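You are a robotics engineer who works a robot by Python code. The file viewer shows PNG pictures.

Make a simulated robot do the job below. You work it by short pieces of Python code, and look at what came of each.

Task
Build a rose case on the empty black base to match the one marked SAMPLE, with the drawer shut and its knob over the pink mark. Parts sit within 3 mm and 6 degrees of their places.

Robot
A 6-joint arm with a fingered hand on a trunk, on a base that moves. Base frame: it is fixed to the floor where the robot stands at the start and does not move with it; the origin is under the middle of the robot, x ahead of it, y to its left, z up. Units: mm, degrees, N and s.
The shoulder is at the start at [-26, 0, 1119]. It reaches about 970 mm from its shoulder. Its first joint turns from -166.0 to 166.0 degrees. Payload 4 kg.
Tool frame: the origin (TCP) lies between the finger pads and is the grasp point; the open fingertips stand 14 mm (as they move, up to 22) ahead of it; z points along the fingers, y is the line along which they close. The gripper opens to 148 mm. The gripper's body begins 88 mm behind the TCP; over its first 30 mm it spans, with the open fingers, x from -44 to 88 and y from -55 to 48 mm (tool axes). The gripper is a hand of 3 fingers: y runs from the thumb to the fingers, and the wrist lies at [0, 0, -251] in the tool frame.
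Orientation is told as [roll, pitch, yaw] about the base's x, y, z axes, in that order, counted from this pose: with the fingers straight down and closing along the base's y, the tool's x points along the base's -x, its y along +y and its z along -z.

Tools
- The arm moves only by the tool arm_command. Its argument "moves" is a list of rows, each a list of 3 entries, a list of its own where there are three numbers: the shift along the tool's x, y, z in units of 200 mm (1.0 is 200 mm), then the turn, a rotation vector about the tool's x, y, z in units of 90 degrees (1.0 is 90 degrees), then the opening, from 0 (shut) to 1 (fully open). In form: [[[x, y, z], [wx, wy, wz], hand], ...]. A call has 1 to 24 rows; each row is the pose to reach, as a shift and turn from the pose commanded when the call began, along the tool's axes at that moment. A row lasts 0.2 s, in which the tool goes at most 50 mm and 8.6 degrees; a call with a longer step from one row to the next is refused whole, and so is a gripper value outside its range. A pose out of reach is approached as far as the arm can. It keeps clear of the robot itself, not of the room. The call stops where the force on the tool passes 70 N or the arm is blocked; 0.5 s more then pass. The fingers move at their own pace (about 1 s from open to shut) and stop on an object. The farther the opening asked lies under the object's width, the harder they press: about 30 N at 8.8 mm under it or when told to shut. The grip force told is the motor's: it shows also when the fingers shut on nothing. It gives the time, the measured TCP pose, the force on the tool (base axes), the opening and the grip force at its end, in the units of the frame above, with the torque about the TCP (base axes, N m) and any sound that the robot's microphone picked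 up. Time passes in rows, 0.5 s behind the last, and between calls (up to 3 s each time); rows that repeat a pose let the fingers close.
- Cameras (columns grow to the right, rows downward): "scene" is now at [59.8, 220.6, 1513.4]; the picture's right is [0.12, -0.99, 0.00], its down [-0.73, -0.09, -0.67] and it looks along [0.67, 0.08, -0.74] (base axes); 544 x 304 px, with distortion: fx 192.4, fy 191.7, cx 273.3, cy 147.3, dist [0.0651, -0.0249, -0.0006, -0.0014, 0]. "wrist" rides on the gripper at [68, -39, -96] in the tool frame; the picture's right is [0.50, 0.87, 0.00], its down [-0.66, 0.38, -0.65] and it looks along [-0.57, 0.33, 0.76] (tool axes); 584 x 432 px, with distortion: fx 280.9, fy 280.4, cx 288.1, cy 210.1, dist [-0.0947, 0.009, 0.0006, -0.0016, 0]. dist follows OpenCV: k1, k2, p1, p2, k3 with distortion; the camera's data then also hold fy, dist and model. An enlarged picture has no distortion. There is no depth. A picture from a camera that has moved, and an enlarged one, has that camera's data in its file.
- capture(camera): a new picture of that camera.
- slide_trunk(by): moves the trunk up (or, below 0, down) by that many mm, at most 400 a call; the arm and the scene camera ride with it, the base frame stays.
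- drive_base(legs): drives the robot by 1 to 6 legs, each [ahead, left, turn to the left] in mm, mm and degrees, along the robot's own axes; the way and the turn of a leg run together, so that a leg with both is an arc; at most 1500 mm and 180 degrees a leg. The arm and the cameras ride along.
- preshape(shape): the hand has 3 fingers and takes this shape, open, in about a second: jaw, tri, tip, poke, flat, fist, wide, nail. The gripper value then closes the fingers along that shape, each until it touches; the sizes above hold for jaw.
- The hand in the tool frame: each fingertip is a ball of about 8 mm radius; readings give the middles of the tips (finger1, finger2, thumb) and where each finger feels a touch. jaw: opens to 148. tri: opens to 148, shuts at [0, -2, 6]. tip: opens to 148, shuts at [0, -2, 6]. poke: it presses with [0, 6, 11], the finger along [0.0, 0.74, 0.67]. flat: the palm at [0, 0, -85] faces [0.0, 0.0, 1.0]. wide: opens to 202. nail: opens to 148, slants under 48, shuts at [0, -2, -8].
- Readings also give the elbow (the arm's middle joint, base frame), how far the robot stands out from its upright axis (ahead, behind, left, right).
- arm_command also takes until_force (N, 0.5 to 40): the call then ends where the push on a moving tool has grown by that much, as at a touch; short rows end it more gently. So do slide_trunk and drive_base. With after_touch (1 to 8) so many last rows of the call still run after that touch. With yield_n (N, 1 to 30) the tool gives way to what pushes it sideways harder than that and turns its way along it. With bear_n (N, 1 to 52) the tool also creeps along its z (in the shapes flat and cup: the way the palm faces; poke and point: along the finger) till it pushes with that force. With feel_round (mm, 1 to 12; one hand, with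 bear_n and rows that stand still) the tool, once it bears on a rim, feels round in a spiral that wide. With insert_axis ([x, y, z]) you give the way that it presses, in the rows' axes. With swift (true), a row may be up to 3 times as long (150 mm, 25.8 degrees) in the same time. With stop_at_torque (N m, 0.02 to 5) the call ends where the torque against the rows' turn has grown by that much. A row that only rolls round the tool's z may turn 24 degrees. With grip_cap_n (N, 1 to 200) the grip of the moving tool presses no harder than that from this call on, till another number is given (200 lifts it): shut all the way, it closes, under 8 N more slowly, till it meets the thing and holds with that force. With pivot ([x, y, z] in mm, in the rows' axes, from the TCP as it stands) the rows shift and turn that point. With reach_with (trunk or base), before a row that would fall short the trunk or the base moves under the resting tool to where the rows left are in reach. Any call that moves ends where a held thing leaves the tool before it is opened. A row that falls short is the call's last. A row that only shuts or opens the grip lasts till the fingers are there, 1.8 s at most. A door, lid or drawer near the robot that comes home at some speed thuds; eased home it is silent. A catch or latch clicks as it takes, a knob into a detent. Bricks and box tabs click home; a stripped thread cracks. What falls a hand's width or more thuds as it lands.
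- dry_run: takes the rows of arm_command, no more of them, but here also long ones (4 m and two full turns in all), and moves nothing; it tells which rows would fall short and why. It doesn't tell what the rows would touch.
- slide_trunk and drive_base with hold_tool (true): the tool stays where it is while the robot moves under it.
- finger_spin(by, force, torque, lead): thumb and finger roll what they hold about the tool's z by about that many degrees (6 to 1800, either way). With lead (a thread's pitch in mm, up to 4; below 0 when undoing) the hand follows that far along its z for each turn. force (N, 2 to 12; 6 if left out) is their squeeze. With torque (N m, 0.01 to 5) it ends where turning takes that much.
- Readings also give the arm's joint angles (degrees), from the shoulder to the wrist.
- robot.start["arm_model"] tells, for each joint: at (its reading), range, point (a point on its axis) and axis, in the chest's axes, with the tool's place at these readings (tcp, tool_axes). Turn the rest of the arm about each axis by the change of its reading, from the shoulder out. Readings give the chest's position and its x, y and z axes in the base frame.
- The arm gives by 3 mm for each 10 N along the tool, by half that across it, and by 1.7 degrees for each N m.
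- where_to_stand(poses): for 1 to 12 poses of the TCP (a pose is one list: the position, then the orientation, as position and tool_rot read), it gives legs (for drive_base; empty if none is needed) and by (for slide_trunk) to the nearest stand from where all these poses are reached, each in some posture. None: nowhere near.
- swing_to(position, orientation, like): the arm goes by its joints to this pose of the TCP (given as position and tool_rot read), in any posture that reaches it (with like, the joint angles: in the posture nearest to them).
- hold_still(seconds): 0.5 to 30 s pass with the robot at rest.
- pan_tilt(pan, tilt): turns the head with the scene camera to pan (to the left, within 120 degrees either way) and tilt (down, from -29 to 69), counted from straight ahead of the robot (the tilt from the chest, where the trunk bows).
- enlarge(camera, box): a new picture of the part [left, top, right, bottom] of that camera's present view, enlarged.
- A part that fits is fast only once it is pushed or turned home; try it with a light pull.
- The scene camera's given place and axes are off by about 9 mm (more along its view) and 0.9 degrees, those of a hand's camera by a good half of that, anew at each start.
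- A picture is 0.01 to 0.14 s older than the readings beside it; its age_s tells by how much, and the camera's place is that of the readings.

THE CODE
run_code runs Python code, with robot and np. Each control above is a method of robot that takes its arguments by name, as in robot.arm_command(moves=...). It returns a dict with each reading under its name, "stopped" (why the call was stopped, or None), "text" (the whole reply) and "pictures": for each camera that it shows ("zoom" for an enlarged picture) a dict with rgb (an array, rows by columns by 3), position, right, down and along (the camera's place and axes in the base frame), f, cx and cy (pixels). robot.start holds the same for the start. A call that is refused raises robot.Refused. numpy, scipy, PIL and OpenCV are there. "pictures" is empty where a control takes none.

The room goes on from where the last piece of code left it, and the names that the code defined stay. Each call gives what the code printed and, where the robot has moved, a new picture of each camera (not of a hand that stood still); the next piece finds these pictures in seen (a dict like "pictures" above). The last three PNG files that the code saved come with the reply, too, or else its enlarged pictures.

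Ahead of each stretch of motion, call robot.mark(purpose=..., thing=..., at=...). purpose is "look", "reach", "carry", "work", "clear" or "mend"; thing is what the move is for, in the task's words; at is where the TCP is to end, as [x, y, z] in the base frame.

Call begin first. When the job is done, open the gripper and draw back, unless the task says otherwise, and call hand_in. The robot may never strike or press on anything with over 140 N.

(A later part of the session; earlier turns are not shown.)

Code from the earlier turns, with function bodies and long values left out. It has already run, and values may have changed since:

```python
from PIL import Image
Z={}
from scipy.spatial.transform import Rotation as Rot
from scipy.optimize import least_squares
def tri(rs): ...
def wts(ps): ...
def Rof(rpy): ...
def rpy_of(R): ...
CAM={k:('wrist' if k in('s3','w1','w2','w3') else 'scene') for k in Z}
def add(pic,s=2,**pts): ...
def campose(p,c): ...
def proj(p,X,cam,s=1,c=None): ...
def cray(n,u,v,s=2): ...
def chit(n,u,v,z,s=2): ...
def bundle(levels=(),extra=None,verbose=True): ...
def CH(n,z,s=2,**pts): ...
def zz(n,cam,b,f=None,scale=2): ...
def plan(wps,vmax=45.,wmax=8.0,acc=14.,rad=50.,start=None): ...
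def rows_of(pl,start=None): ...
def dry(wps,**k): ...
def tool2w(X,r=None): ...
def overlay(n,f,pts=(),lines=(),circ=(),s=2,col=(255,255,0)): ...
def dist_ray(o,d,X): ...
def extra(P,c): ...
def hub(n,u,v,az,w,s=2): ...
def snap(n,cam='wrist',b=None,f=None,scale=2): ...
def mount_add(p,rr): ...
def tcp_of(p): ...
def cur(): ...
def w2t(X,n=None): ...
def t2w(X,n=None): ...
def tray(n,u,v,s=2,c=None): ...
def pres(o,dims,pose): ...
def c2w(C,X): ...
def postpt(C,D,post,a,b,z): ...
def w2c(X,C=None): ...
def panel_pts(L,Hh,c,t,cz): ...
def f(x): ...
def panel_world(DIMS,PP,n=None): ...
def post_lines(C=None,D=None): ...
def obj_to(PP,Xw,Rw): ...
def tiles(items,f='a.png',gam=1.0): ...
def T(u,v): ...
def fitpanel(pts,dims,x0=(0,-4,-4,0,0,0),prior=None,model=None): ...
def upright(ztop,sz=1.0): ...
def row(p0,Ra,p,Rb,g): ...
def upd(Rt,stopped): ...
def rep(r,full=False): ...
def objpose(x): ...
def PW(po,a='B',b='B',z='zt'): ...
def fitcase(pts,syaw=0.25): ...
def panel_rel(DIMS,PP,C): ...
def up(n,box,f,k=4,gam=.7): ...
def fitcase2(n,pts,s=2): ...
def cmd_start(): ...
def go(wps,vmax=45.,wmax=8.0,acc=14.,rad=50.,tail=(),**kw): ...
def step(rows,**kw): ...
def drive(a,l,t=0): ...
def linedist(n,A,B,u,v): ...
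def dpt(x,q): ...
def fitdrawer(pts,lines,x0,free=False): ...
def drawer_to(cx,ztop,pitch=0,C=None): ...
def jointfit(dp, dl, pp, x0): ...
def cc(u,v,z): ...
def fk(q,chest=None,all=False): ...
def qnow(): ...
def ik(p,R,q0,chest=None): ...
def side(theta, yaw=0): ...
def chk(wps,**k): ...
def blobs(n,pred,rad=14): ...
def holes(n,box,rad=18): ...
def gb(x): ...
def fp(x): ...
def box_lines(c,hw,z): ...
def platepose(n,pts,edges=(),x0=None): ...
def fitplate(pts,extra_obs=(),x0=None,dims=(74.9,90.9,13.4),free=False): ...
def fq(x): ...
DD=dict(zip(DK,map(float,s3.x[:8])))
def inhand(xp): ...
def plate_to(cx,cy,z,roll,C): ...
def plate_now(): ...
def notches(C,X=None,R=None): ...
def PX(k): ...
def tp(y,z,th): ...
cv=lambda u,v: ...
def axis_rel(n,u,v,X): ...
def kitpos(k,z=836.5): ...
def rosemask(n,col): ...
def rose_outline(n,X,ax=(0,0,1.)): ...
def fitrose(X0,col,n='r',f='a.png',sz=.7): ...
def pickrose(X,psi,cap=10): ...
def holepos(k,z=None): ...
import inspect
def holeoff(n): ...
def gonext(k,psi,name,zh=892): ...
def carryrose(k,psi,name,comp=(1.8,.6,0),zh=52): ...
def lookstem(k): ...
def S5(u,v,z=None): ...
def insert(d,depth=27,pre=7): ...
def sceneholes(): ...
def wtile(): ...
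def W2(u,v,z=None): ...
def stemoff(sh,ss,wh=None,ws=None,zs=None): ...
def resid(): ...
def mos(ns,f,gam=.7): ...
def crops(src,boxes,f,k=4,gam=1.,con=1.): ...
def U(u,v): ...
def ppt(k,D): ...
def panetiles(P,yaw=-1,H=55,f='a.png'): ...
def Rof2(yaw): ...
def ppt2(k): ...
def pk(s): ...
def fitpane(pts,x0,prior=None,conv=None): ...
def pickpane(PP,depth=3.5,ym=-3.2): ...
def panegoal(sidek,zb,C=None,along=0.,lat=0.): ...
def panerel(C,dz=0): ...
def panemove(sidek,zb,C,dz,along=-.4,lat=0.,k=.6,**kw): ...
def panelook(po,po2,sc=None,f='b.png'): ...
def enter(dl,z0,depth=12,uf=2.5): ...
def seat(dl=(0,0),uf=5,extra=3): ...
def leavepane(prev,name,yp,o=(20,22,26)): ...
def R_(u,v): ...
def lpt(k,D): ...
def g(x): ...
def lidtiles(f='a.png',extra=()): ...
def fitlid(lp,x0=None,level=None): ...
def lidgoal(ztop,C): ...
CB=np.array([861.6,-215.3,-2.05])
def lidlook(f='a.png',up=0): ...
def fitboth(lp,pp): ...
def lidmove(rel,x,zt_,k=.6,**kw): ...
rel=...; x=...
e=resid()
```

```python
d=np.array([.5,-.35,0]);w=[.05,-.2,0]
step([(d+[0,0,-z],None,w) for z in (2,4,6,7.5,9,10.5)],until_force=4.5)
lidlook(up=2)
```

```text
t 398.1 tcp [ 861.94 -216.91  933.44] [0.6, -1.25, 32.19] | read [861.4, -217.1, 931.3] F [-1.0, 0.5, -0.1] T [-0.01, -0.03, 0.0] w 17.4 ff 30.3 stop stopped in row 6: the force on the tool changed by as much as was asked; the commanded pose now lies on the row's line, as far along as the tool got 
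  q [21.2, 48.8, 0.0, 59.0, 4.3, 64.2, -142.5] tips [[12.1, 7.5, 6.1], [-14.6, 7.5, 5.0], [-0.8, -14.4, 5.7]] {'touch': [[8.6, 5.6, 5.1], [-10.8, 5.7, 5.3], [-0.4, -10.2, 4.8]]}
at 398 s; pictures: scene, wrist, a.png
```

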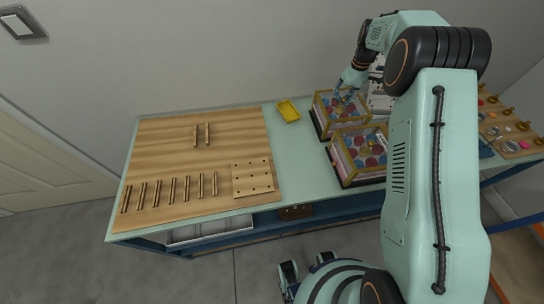

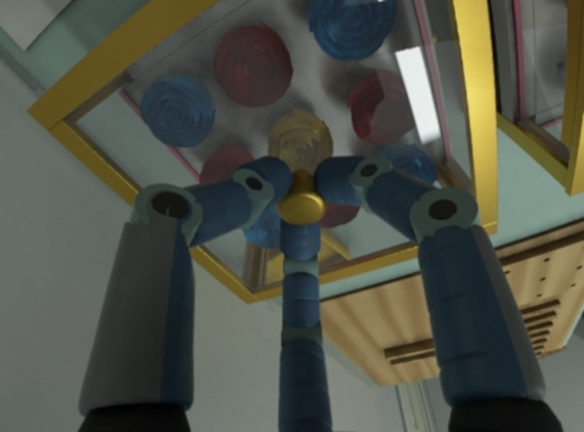

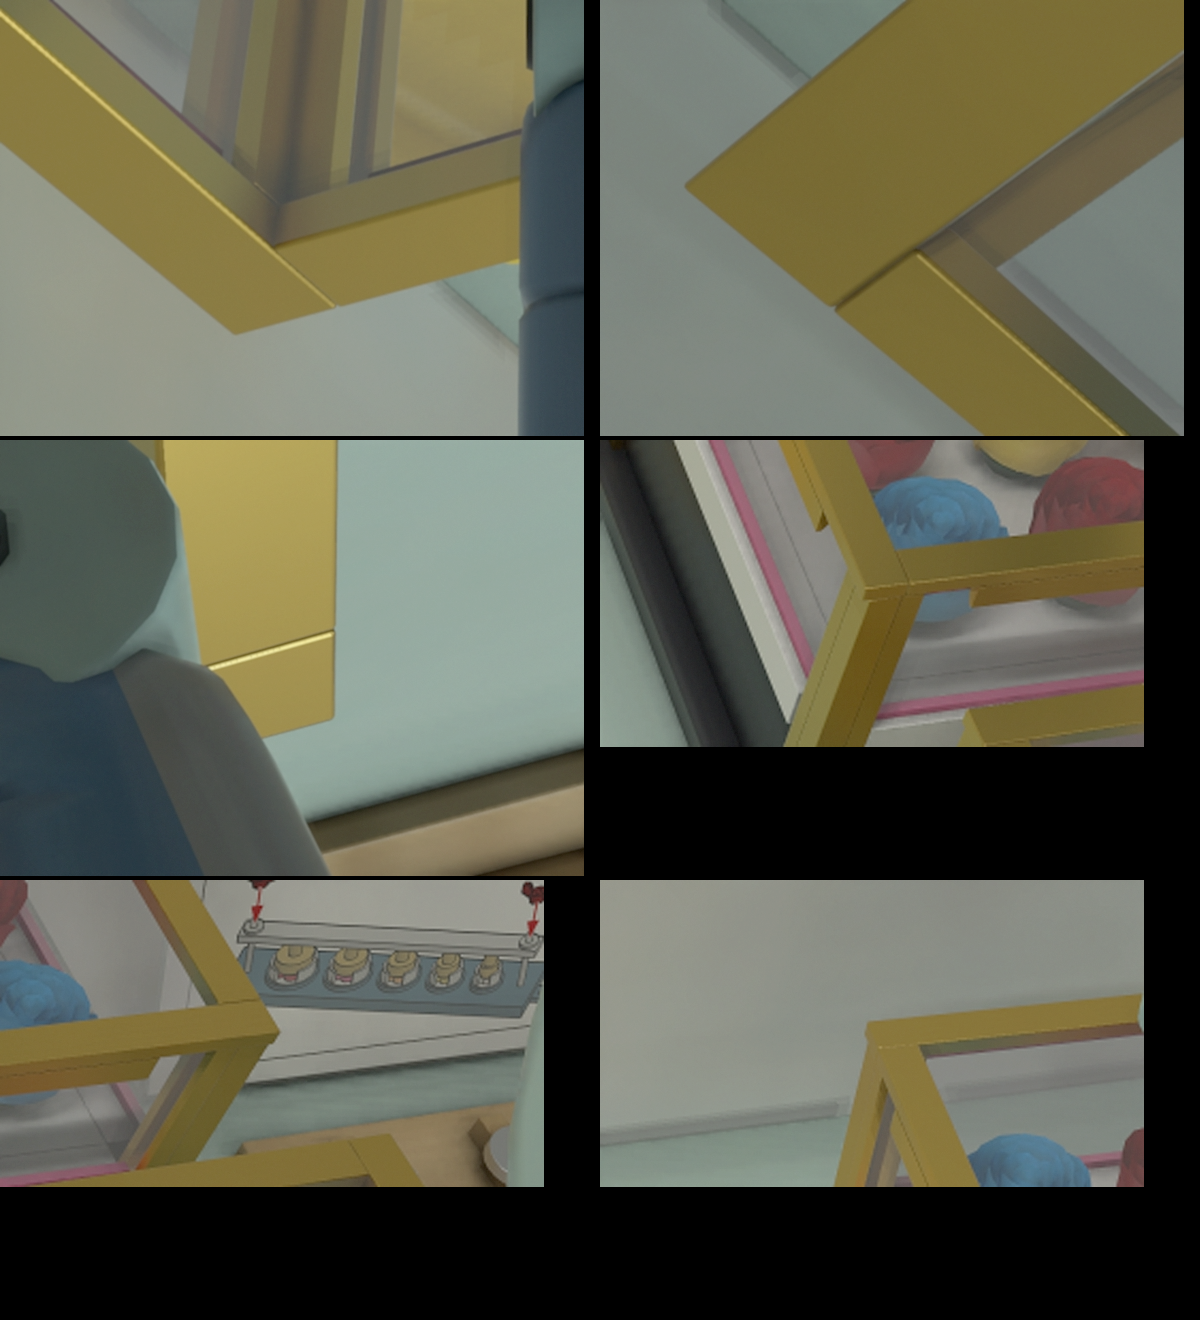

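```python
p,R0_=cur()
robot.mark(purpose='clear',thing='lid',at=[752,-250,1050])
step([([0,0,0],36),([0,0,6],38),([0,0,24],44)])
p=cur()[0]
wps=[(p+[0,0,40],None,60),([752,-250,1050],[0,0,32],110)]
if chk(wps,rad=40):
    go(wps,rad=40)
tiles([('f1','scene',[861,-215,865],42),('f2','scene',[640,-222,865],50),('f3','wrist',[800,-215,840],110),('f4','scene',[790,-170,820],20)],'a.png',.75)
```

```text
t 399.9 tcp [ 862.75 -216.03  956.37] [0.53, -1.15, 32.29] | read [862.9, -216.7, 956.0] F [0.3, 0.2, -1.2] T [0.0, -0.04, -0.02] w 46.0 ff 0.1 stop None 
  q [21.3, 47.5, 0.0, 57.7, 4.3, 66.9, -142.4] tips [[25.8, 15.0, 4.4], [-25.6, 15.3, 6.7], [0.0, -29.8, 4.5]] {}
6 rows; min [  21.25   27.37   57.26    4.01   65.69 -149.31] max [  28.58   46.41   79.7     4.23   70.55 -142.21] end [  28.58   27.37   79.7     4.01   65.69 -149.31] err 0.0 maxstep [2.36 6.02 8.26 0.1  2.12 2.36]
t 401.5 tcp [ 751.13 -249.42 1049.77] [-0.1, -0.0, 31.75] | read [750.9, -250.4, 1048.0] F [-0.4, -0.3, 0.0] T [-0.02, -0.01, 0.0] w 106.5 ff 0.1 stop None 
  q [28.6, 27.4, 0.0, 79.7, 3.9, 65.6, -149.0] tips [[53.8, 31.3, 5.6], [-53.6, 31.3, 5.6], [0.5, -63.0, 6.5]] {}
  err [-0.87  0.58 -0.23]
at 401 s; pictures: scene, wrist, a.png
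```

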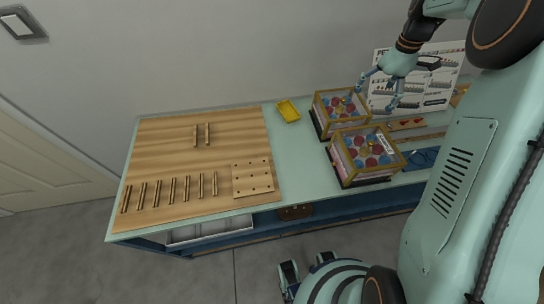

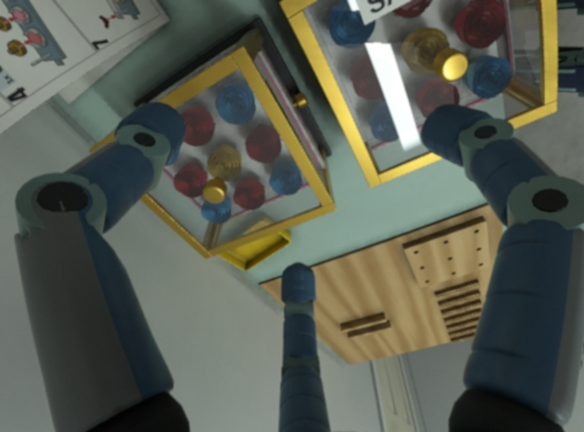

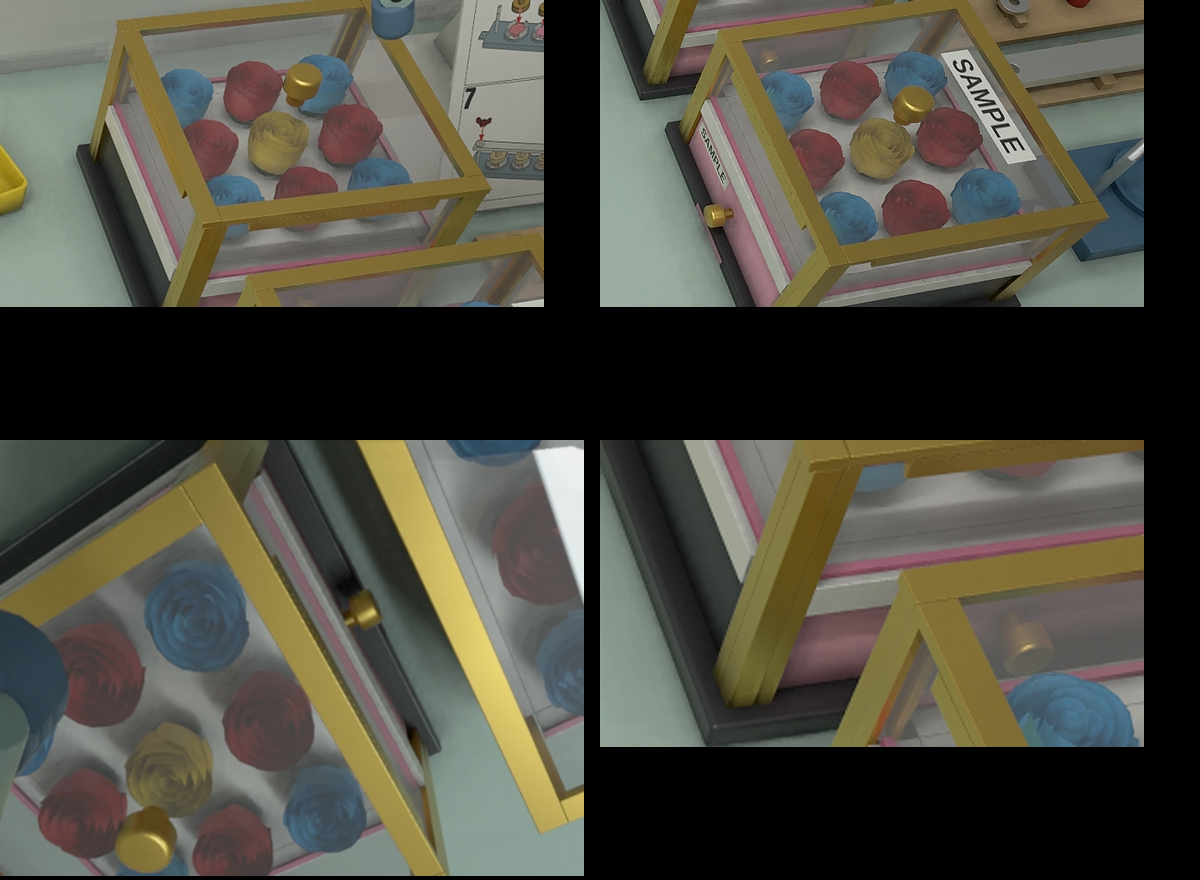

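```python
tiles([('g1','wrist',[765,-212,812],22),('g2','scene',[765,-212,812],8),('g3','scene',[640,-125,812],26),('g4','wrist',[776,-290,830],30),('g5','wrist',[776,-135,830],30),('g6','scene',[640,-222,912],42)],'a.png',.6)
```

```text
at 401 s; pictures: a.png
```

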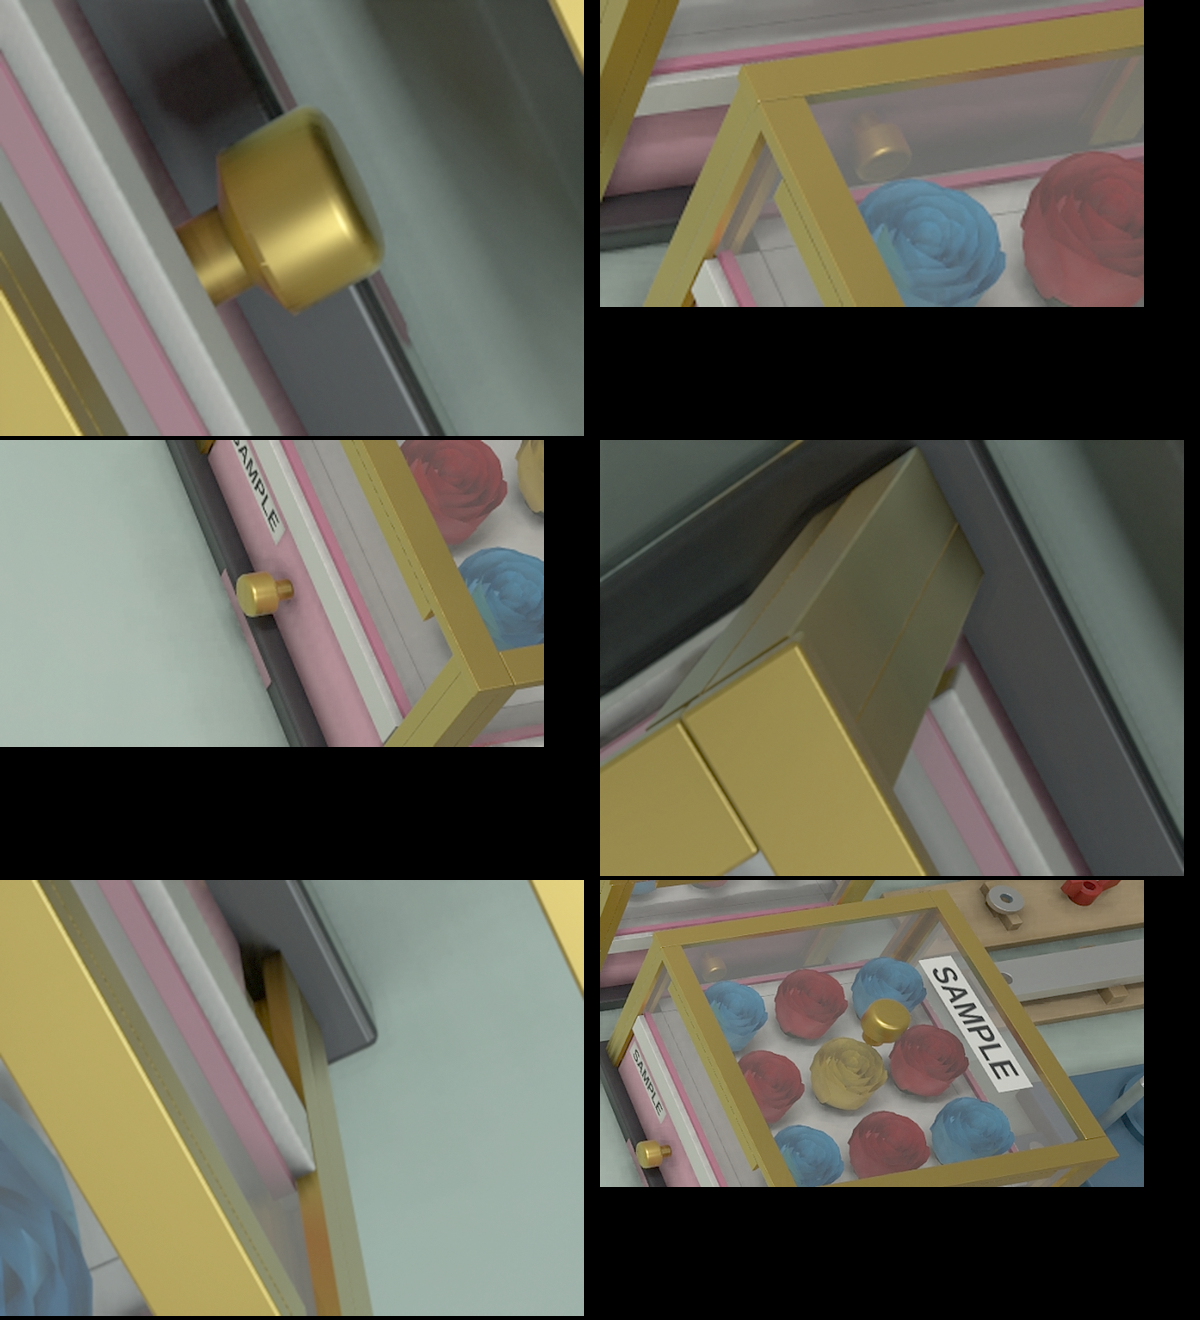

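```python
for nm,uv in (('front',(92,22)),('front',(183,205)),('front',(308,432)),('edge',(212,4)),('edge',(270,110)),('edge',(428,425)),('mark',(240,25)),('mark',(408,340))):
    z=793.3 if nm!='mark' else 788
    print('mine',nm,w2c(chit(*T(*uv),z),np.array([862.,-217.,-2.05])))
print('my knob',w2c(tri([R_(345,190),R_(884,156)])[0],np.array([862.,-217.,-2.05])))
crops('a.png',[(160,440,360,746)],'c.png',4)
```

```text
mine front [[-86.39 -17.87 793.3 ]]
mine front [[-85.95   1.33 793.3 ]]
mine front [[-86.45  27.6  793.3 ]]
mine edge [[-97.15 -13.88 793.3 ]]
mine edge [[-97.55  -2.63 793.3 ]]
mine edge [[-97.55  32.77 793.3 ]]
mine mark [[-97.94  -9.47 788.  ]]
mine mark [[-98.9   25.88 788.  ]]
my knob [[-102.45    0.6   816.34]]
at 401 s; pictures: c.png
```

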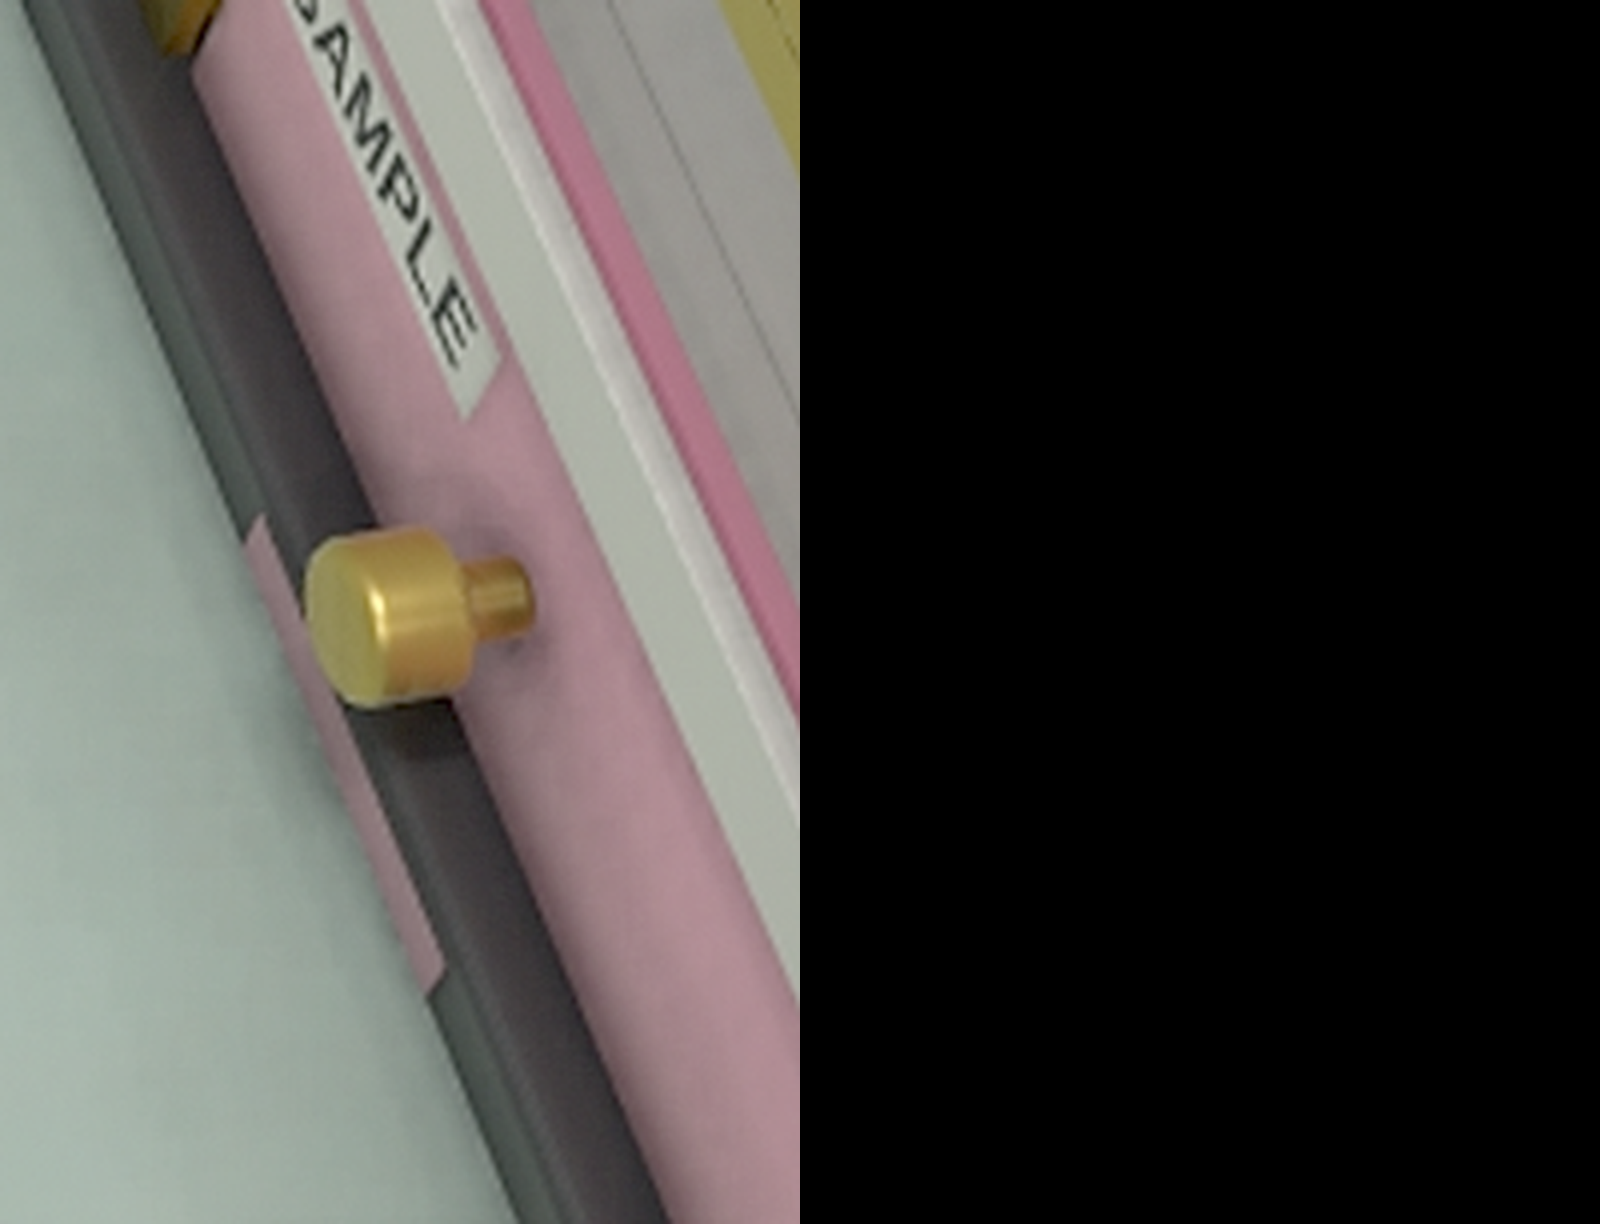

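```python
F_=[chit(*T(*U(*q)),793.3) for q in ((194,75),(376,515),(672,1222))];E_=[chit(*T(*U(*q)),793.3) for q in ((90,70),(230,420),(572,1222))]
u=E_[2]-E_[0];u/=np.linalg.norm(u);n=np.cross(u,[0,0,1])
print('sample: drawer front behind base edge',[round(float((f-E_[0])@n),1) for f in F_],[round(float((f-E_[0])@n),1) for f in E_])
print('post outer face',round(float((chit(*T(*U(168,58)),793.3)-E_[0])@n),1))
```

```text
sample: drawer front behind base edge [-10.1, -9.6, -9.1] [0.0, 0.6, 0.0]
post outer face -8.3
at 401 s; pictures: none, as the robot has not moved
```

```python
Cc=np.array([862.,-217.,-2.05])
for nm,uv in (('NR 00',(917,448)),('NR 0W',(983,575)),('NR 0B',(958,523)),('NL 0W',(281,952)),('front at NR',(962,632)),('front at NR',(1090,870)),('front at NL',(212,884)),('front at NL',(238,935)),('base edge',(975,447)),('base edge',(1184,855)),('base edge',(316,884)),('base corner',(373,1038))):
    print(nm,w2c(chit(*T(*uv),793.3),Cc))
print([k for k in Z])
tiles([('h1','scene',[716,-131,797],6),('h2','scene',[565,-133,797],6),('h3','scene',[640,-118,815],7),('h4','scene',[716,-131,845],6)],'b.png',.6)
```

```text
NR 00 [[-91.11 -89.9  793.3 ]]
NR 0W [[-91.17 -75.04 793.3 ]]
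NR 0B [[-91.36 -81.11 793.3 ]]
NL 0W [[-91.55  77.48 793.3 ]]
front at NR [[-85.63 -71.12 793.3 ]]
front at NR [[-85.93 -39.88 793.3 ]]
front at NL [[-87.31  63.1  793.3 ]]
front at NL [[-87.23  72.08 793.3 ]]
base edge [[-97.28 -86.65 793.3 ]]
base edge [[-97.75 -35.52 793.3 ]]
base edge [[-100.26   70.09  793.3 ]]
base corner [[-97.74  96.75 793.3 ]]
['a', 'b', 'c', 's1', 's2', 's3', 'k1', 'k2', 'k3', 'w1', 'f1', 'f2', 'body', 'b1', 'b2', 'b3', 'w2', 'w3', 'b4', 'w4', 's4', 'w5', 's5', 's6', 'w6', 'k4', 'k5', 'w7', 'W1', 'w8', 'w9', 's7', 'w10', 'w11', 'w12', 'w13', 'w14', 'w15', 's8', 's9', 's10', 'w16', 'w17', 's11', 'w18', 'w19', 's12', 'w20', 'w21', 's13', 'w22', 'w23', 's14', 'w24', 'w25', 'w26', 'w27', 't1', 't2', 't3', 't4', 't5', 'w28', 't6', 't7', 's15', 'W0', 'w29', 'w30', 'w31', 's16', 'w32', 's17', 'w33', 's18', 's19', 'w34', 's20', 'w35', 's21', 'h1', 'w36', 'h2', 'tmp', 'w37', 'w38', 'w39', 'w40', 's22', 'Pt1', 'Pt2', 'Pt3', 'Pt4', 'Pt5', 'Pt6', 'w41', 's23', 'w42', 'w43', 's24', 'w44', 'r', 'w45', 'w46', 'w47', 'w48', 'w49', 'ws', 'w50', 'wp1', 'wp1a', 'wp1b', 'wp2', 'wp3', 'wp3a', 'wp3b', 'wp4', 'a1', 'a2', 'a3', 'a4', 'b5', 'b6', 'w60', 'l1', 'l2', 'l3', 'l4', 'l5', 'l6', 'f3', 'f4', 'g1', 'g2', 'g3', 'g4', 'g5', 'g6']
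at 401 s; pictures: b.png
```

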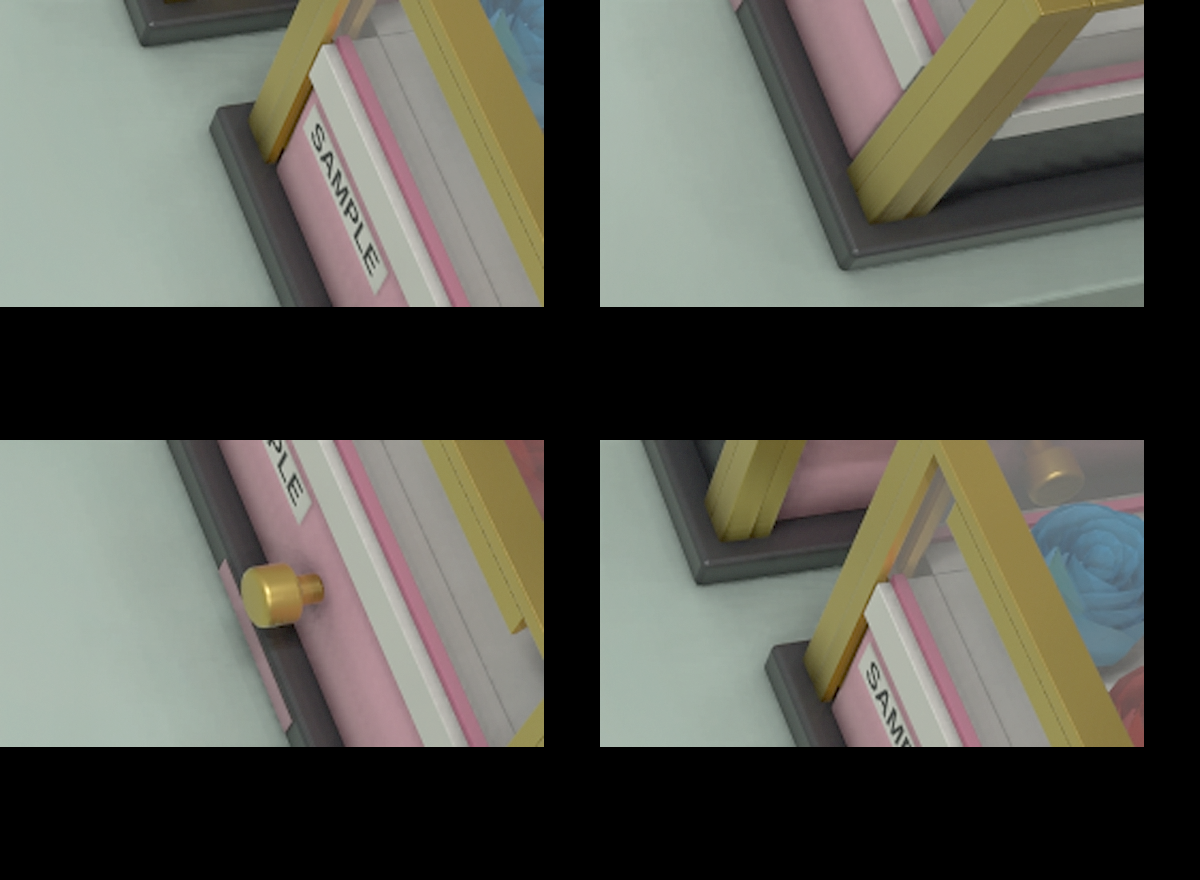

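```python
crops('b.png',[(230,90,330,190),(820,130,920,230),(230,545,330,645),(690,470,790,570)],'c.png',6)
```

```text
at 401 s; pictures: c.png
```

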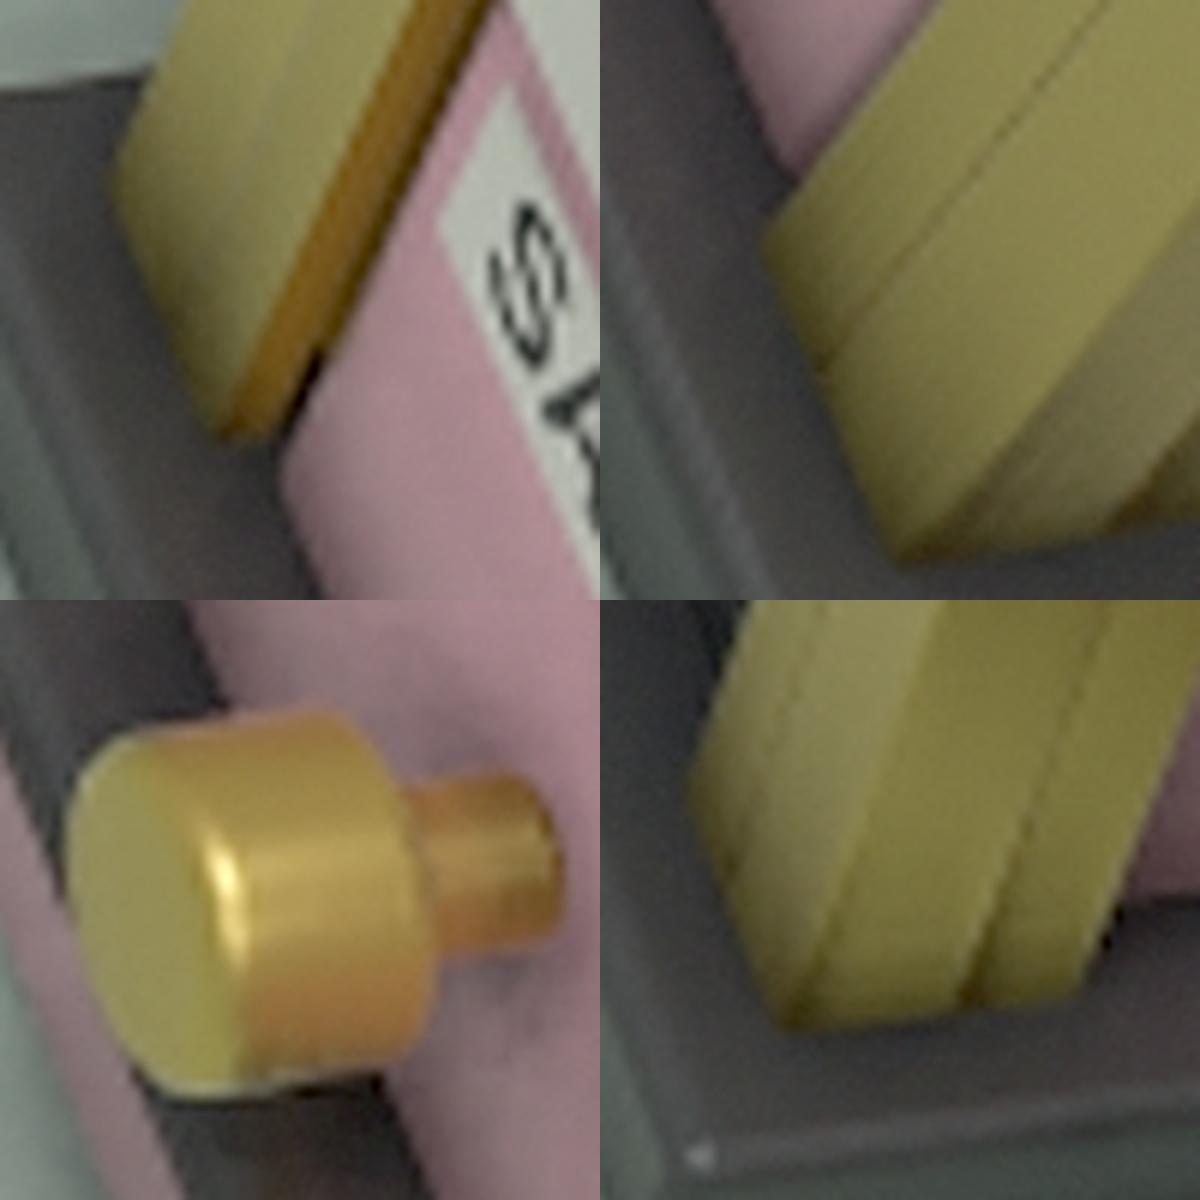

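```python
H=lambda q,z=793.3: chit(*T(*U(*q)),z)
A0,A1,B1,B0=H((108,188)),H((222,444)),H((760,248)),H((900,572))
u=A0-B0;L=np.linalg.norm(u);u/=L;n=np.cross(u,[0,0,1]);mid=(A0+B0)/2;print('post span',L,'u',u,'inward',n)
rl=lambda X:np.round([(X-mid)@u,(X-mid)@n,X[2]],1)
print('walls',rl(A1),rl(B1))
for q in ((280,470),(326,596),(715,2),(790,172),(190,604),(228,706),(386,1080),(436,1196)): print('front bottom',rl(H(q)))
for z in (812,814,816,818): print('knob end',rl(H((150,918),z)),'neck root',rl(H((520,858),z)))
# mine in the same scene picture
M0,M1=H((785,1035)),H((1082,998));um=Rof2(-2.05)@[1,0,0]
for q in ((1125,902),(1196,895)): print('mine front behind post',round(float((H(q)-(M0+M1)/2)@um),1))
```

```text
post span 181.59395452280853 u [ 1.   -0.02  0.  ] inward [-0.02 -1.    0.  ]
walls [ 76.1   0.3 793.3] [-76.1  -0.2 793.3]
front bottom [ 74.2   2.5 793.3]
front bottom [ 67.2   2.2 793.3]
front bottom [-65.2   2.2 793.3]
front bottom [-73.1   2.3 793.3]
front bottom [ 25.7   2.3 793.3]
front bottom [ 20.4   2.1 793.3]
front bottom [  1.    2.2 793.3]
front bottom [ -4.9   2.3 793.3]
knob end [  1.7 -13.8 812. ] neck root [  1.6   3.1 812. ]
knob end [  0.7 -14.8 814. ] neck root [  0.6   2.1 814. ]
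knob end [ -0.2 -15.7 816. ] neck root [ -0.3   1.2 816. ]
knob end [ -1.2 -16.6 818. ] neck root [ -1.3   0.2 818. ]
mine front behind post 5.1
mine front behind post 5.0
at 401 s; pictures: none, as the robot has not moved
```

```python
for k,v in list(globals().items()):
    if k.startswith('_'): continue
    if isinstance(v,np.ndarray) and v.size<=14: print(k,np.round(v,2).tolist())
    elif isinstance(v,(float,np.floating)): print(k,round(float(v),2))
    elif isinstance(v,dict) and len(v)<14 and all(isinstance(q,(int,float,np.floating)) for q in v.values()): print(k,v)
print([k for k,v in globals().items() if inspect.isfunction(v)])
for k in Z:
    if CAM[k]=='wrist' and k[0] in 'wW' : print(k,np.round(Z[k]['position']).tolist(),np.round(Z[k]['along'],2).tolist(),round(Z[k]['f']))
```

```text
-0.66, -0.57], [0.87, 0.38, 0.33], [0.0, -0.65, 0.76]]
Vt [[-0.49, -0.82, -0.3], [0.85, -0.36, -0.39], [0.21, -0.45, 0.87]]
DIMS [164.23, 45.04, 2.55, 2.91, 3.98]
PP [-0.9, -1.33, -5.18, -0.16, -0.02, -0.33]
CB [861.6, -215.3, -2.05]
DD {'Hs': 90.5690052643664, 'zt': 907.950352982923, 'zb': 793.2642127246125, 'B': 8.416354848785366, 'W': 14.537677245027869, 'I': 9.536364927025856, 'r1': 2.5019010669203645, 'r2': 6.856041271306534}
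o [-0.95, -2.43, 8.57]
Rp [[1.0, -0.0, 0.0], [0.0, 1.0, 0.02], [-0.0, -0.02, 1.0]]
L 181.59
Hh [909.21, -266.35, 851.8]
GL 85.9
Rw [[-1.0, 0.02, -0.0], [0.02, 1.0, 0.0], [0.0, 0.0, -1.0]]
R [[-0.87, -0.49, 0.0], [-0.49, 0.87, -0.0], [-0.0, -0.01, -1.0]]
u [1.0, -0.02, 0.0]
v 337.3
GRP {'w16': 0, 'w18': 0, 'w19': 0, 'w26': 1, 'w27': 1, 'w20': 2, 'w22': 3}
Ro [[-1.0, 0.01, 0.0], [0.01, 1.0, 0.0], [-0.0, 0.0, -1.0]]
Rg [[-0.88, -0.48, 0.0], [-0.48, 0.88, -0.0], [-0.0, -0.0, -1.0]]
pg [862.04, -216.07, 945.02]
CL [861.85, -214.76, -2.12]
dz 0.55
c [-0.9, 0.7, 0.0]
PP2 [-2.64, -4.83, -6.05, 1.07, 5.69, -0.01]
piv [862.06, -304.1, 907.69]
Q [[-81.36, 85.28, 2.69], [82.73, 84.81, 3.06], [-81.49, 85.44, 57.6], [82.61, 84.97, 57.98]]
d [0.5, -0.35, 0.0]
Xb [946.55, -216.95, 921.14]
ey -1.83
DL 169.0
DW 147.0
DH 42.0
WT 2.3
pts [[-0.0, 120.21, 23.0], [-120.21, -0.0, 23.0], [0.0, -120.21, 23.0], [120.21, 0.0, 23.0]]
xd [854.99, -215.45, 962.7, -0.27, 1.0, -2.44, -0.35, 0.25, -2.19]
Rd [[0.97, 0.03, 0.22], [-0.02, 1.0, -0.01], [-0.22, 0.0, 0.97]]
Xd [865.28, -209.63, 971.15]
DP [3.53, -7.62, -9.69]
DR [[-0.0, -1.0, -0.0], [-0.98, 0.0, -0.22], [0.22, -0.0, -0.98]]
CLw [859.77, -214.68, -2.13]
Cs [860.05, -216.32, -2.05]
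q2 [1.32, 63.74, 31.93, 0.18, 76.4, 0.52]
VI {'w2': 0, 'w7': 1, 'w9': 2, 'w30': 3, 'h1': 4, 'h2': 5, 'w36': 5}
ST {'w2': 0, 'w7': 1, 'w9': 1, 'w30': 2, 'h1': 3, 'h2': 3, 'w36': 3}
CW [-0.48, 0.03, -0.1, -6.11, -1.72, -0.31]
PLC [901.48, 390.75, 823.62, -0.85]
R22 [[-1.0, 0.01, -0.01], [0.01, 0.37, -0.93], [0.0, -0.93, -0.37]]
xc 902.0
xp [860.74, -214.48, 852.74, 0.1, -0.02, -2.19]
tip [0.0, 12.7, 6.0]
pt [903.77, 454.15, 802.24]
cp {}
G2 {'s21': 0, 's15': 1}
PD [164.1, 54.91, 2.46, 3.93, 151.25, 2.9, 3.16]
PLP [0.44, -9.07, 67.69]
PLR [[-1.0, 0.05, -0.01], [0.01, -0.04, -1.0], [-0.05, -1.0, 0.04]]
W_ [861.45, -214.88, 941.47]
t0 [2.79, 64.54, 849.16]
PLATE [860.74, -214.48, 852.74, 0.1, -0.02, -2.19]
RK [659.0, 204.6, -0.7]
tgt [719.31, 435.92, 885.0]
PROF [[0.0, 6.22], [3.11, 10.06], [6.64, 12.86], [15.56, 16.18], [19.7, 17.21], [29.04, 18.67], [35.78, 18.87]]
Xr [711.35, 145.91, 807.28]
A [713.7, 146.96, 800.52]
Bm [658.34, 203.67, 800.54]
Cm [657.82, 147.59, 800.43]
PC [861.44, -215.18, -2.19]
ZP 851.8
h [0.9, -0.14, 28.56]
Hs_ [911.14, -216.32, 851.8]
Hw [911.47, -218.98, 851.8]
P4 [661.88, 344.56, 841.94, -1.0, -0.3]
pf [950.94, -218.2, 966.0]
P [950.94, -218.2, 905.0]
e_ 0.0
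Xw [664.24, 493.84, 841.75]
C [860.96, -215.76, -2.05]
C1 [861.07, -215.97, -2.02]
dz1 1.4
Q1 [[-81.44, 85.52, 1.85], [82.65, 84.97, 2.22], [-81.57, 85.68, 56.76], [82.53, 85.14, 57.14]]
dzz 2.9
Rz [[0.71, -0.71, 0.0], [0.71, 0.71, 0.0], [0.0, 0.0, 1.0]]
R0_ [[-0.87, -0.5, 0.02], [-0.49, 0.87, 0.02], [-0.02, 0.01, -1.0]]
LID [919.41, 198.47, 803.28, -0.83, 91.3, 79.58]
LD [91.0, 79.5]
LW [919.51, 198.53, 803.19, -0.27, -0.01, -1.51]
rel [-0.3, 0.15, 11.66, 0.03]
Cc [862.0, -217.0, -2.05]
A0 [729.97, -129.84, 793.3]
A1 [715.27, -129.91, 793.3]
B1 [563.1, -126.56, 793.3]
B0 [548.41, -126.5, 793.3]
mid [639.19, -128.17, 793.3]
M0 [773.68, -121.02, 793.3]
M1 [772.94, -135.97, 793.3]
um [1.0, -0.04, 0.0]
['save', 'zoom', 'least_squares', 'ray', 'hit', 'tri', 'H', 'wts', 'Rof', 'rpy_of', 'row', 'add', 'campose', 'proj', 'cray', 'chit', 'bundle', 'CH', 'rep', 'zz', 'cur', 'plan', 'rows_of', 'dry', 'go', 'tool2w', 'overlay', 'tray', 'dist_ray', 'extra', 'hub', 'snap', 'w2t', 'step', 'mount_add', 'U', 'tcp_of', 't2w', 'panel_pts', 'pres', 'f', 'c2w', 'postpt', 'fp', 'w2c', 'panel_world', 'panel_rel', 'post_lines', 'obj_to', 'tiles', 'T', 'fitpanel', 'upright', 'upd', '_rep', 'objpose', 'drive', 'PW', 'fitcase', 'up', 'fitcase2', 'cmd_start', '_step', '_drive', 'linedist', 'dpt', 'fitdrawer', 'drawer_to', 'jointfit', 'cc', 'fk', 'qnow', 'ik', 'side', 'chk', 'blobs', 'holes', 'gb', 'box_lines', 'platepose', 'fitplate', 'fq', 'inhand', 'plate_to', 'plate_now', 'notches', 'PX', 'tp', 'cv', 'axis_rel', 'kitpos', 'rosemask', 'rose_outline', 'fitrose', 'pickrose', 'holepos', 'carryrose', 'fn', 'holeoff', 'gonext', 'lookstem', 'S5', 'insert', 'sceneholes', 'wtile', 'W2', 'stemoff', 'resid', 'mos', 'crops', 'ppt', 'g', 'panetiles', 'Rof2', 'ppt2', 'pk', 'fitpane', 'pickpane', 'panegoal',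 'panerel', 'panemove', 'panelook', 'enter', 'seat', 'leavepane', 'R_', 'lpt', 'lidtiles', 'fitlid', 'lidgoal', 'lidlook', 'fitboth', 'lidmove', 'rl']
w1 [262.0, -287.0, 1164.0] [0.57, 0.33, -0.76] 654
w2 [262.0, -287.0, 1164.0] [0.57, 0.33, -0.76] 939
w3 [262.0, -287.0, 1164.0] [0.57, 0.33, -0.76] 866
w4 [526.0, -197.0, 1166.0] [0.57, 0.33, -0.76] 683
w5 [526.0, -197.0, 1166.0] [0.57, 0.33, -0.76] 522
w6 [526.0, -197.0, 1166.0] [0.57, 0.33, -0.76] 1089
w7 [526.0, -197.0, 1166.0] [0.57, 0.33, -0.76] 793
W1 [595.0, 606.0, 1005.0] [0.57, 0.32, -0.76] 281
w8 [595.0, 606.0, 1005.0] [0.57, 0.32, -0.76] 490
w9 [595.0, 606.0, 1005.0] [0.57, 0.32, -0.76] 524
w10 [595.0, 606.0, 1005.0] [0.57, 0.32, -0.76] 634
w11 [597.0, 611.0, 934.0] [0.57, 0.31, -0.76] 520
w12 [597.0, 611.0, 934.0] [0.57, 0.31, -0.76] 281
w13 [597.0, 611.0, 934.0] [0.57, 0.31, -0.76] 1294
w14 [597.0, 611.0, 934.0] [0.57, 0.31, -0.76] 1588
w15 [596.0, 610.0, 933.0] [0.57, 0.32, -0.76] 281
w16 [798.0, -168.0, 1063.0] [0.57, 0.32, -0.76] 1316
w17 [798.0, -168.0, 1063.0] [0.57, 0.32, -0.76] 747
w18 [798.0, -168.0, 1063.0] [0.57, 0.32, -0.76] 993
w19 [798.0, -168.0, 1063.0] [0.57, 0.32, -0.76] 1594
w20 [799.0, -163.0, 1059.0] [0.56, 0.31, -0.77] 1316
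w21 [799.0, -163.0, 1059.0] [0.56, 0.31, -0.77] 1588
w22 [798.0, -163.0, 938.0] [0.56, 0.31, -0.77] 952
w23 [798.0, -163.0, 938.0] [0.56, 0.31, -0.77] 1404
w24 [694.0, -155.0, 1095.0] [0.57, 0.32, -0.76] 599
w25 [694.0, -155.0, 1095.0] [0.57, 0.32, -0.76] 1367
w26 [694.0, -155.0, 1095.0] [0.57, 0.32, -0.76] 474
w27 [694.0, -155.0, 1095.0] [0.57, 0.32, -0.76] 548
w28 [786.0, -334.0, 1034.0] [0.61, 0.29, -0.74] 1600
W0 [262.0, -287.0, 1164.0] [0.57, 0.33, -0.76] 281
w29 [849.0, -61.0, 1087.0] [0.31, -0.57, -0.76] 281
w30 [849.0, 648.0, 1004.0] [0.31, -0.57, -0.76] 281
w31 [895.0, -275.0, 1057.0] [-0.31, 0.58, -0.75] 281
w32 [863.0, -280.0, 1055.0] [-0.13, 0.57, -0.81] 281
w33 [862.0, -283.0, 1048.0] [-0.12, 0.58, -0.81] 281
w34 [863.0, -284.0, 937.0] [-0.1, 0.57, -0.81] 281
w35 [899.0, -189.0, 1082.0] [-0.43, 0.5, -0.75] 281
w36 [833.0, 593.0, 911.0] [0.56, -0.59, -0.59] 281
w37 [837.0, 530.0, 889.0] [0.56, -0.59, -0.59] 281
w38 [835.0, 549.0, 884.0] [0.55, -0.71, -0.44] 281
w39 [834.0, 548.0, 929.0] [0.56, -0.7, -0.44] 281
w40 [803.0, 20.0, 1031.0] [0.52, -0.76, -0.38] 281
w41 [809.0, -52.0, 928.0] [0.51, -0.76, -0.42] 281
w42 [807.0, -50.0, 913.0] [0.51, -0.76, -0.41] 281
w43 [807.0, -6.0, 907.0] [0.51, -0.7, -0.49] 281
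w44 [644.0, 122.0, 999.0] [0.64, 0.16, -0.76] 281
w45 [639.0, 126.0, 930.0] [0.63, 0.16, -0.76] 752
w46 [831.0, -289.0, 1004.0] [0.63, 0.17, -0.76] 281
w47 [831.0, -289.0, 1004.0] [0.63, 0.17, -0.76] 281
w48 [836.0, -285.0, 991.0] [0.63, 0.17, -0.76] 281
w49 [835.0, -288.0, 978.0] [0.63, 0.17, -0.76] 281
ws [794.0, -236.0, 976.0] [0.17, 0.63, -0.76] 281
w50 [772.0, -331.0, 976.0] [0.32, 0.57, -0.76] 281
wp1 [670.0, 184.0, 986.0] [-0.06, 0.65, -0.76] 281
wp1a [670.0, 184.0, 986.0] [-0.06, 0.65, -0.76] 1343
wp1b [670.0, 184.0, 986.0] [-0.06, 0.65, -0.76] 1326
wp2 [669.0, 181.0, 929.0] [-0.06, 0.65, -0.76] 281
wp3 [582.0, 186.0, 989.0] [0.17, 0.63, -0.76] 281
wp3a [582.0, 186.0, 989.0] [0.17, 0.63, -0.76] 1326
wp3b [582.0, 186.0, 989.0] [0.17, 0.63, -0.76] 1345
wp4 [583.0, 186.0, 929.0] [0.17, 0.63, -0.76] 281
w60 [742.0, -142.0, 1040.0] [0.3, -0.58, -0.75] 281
at 401 s; pictures: none, as the robot has not moved
```

```python
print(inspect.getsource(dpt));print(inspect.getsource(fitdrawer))
for k in Z:
    if CAM[k]=='scene': print(k,np.round(Z[k]['position']).tolist(),np.round(Z[k]['along'],2).tolist(),round(Z[k]['f']),end=' | ')
def show(n,f,s=2,gam=.6):
    im=Image.fromarray(np.clip((np.asarray(Z[n]['rgb'])/255.)**gam*255,0,255).astype(np.uint8));im.resize((im.width*s,im.height*s),Image.LANCZOS).save(f)
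show('w35','a.png');show('w34','b.png');show('s21','c.png')
```

```text
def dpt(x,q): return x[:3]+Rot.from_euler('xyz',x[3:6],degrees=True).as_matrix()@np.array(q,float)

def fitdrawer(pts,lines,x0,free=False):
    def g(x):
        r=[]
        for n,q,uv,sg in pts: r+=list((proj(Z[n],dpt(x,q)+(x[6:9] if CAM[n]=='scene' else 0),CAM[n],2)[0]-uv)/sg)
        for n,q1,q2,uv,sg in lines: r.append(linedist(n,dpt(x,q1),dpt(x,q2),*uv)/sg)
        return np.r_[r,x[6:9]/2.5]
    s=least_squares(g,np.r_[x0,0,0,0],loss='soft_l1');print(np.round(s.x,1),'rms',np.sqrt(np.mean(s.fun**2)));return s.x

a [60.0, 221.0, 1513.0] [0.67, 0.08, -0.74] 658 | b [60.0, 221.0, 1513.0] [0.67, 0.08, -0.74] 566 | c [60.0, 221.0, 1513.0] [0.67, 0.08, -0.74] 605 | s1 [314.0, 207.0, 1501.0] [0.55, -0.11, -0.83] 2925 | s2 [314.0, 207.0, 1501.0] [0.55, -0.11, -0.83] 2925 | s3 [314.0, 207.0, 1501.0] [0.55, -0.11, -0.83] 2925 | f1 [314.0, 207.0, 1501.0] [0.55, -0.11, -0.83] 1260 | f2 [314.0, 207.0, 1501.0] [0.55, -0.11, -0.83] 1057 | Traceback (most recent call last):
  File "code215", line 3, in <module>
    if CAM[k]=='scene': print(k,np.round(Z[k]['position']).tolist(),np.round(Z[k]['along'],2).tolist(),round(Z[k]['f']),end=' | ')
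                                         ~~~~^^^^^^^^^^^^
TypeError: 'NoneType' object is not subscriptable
at 401 s; pictures: none, as the robot has not moved
```

```python
for k in Z:
    if Z[k] is not None and CAM[k]=='scene' and k[0] in 'sP': print(k,np.round(Z[k]['position']).tolist(),round(Z[k]['f']),end=' | ')
def show(n,f,s=2,gam=.6):
    im=Image.fromarray(np.clip((np.asarray(Z[n]['rgb'])/255.)**gam*255,0,255).astype(np.uint8));im.resize((im.width*s,im.height*s),Image.LANCZOS).save(f)
show('w35','a.png');show('w34','b.png');show('s21','c.png')
```

```text
s1 [314.0, 207.0, 1501.0] 2925 | s2 [314.0, 207.0, 1501.0] 2925 | s3 [314.0, 207.0, 1501.0] 2925 | s4 [313.0, 284.0, 1501.0] 540 | s5 [313.0, 284.0, 1501.0] 1025 | s6 [313.0, 284.0, 1501.0] 1186 | s7 [313.0, 284.0, 1501.0] 926 | s8 [313.0, 284.0, 1501.0] 1023 | s9 [313.0, 284.0, 1501.0] 825 | s10 [313.0, 284.0, 1501.0] 576 | s11 [313.0, 284.0, 1501.0] 828 | s12 [313.0, 284.0, 1501.0] 1325 | s13 [313.0, 284.0, 1501.0] 1325 | s14 [313.0, 284.0, 1501.0] 1317 | s15 [318.0, 208.0, 1501.0] 849 | s16 [315.0, 292.0, 1502.0] 596 | s17 [315.0, 293.0, 1501.0] 745 | s18 [315.0, 293.0, 1501.0] 850 | s19 [315.0, 293.0, 1501.0] 1852 | s20 [315.0, 293.0, 1501.0] 850 | s21 [315.0, 293.0, 1501.0] 850 | s22 [318.0, 284.0, 1501.0] 597 | s23 [318.0, 283.0, 1501.0] 990 | s24 [317.0, 283.0, 1501.0] 985 |
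at 401 s; pictures: a.png, b.png, c.png
```

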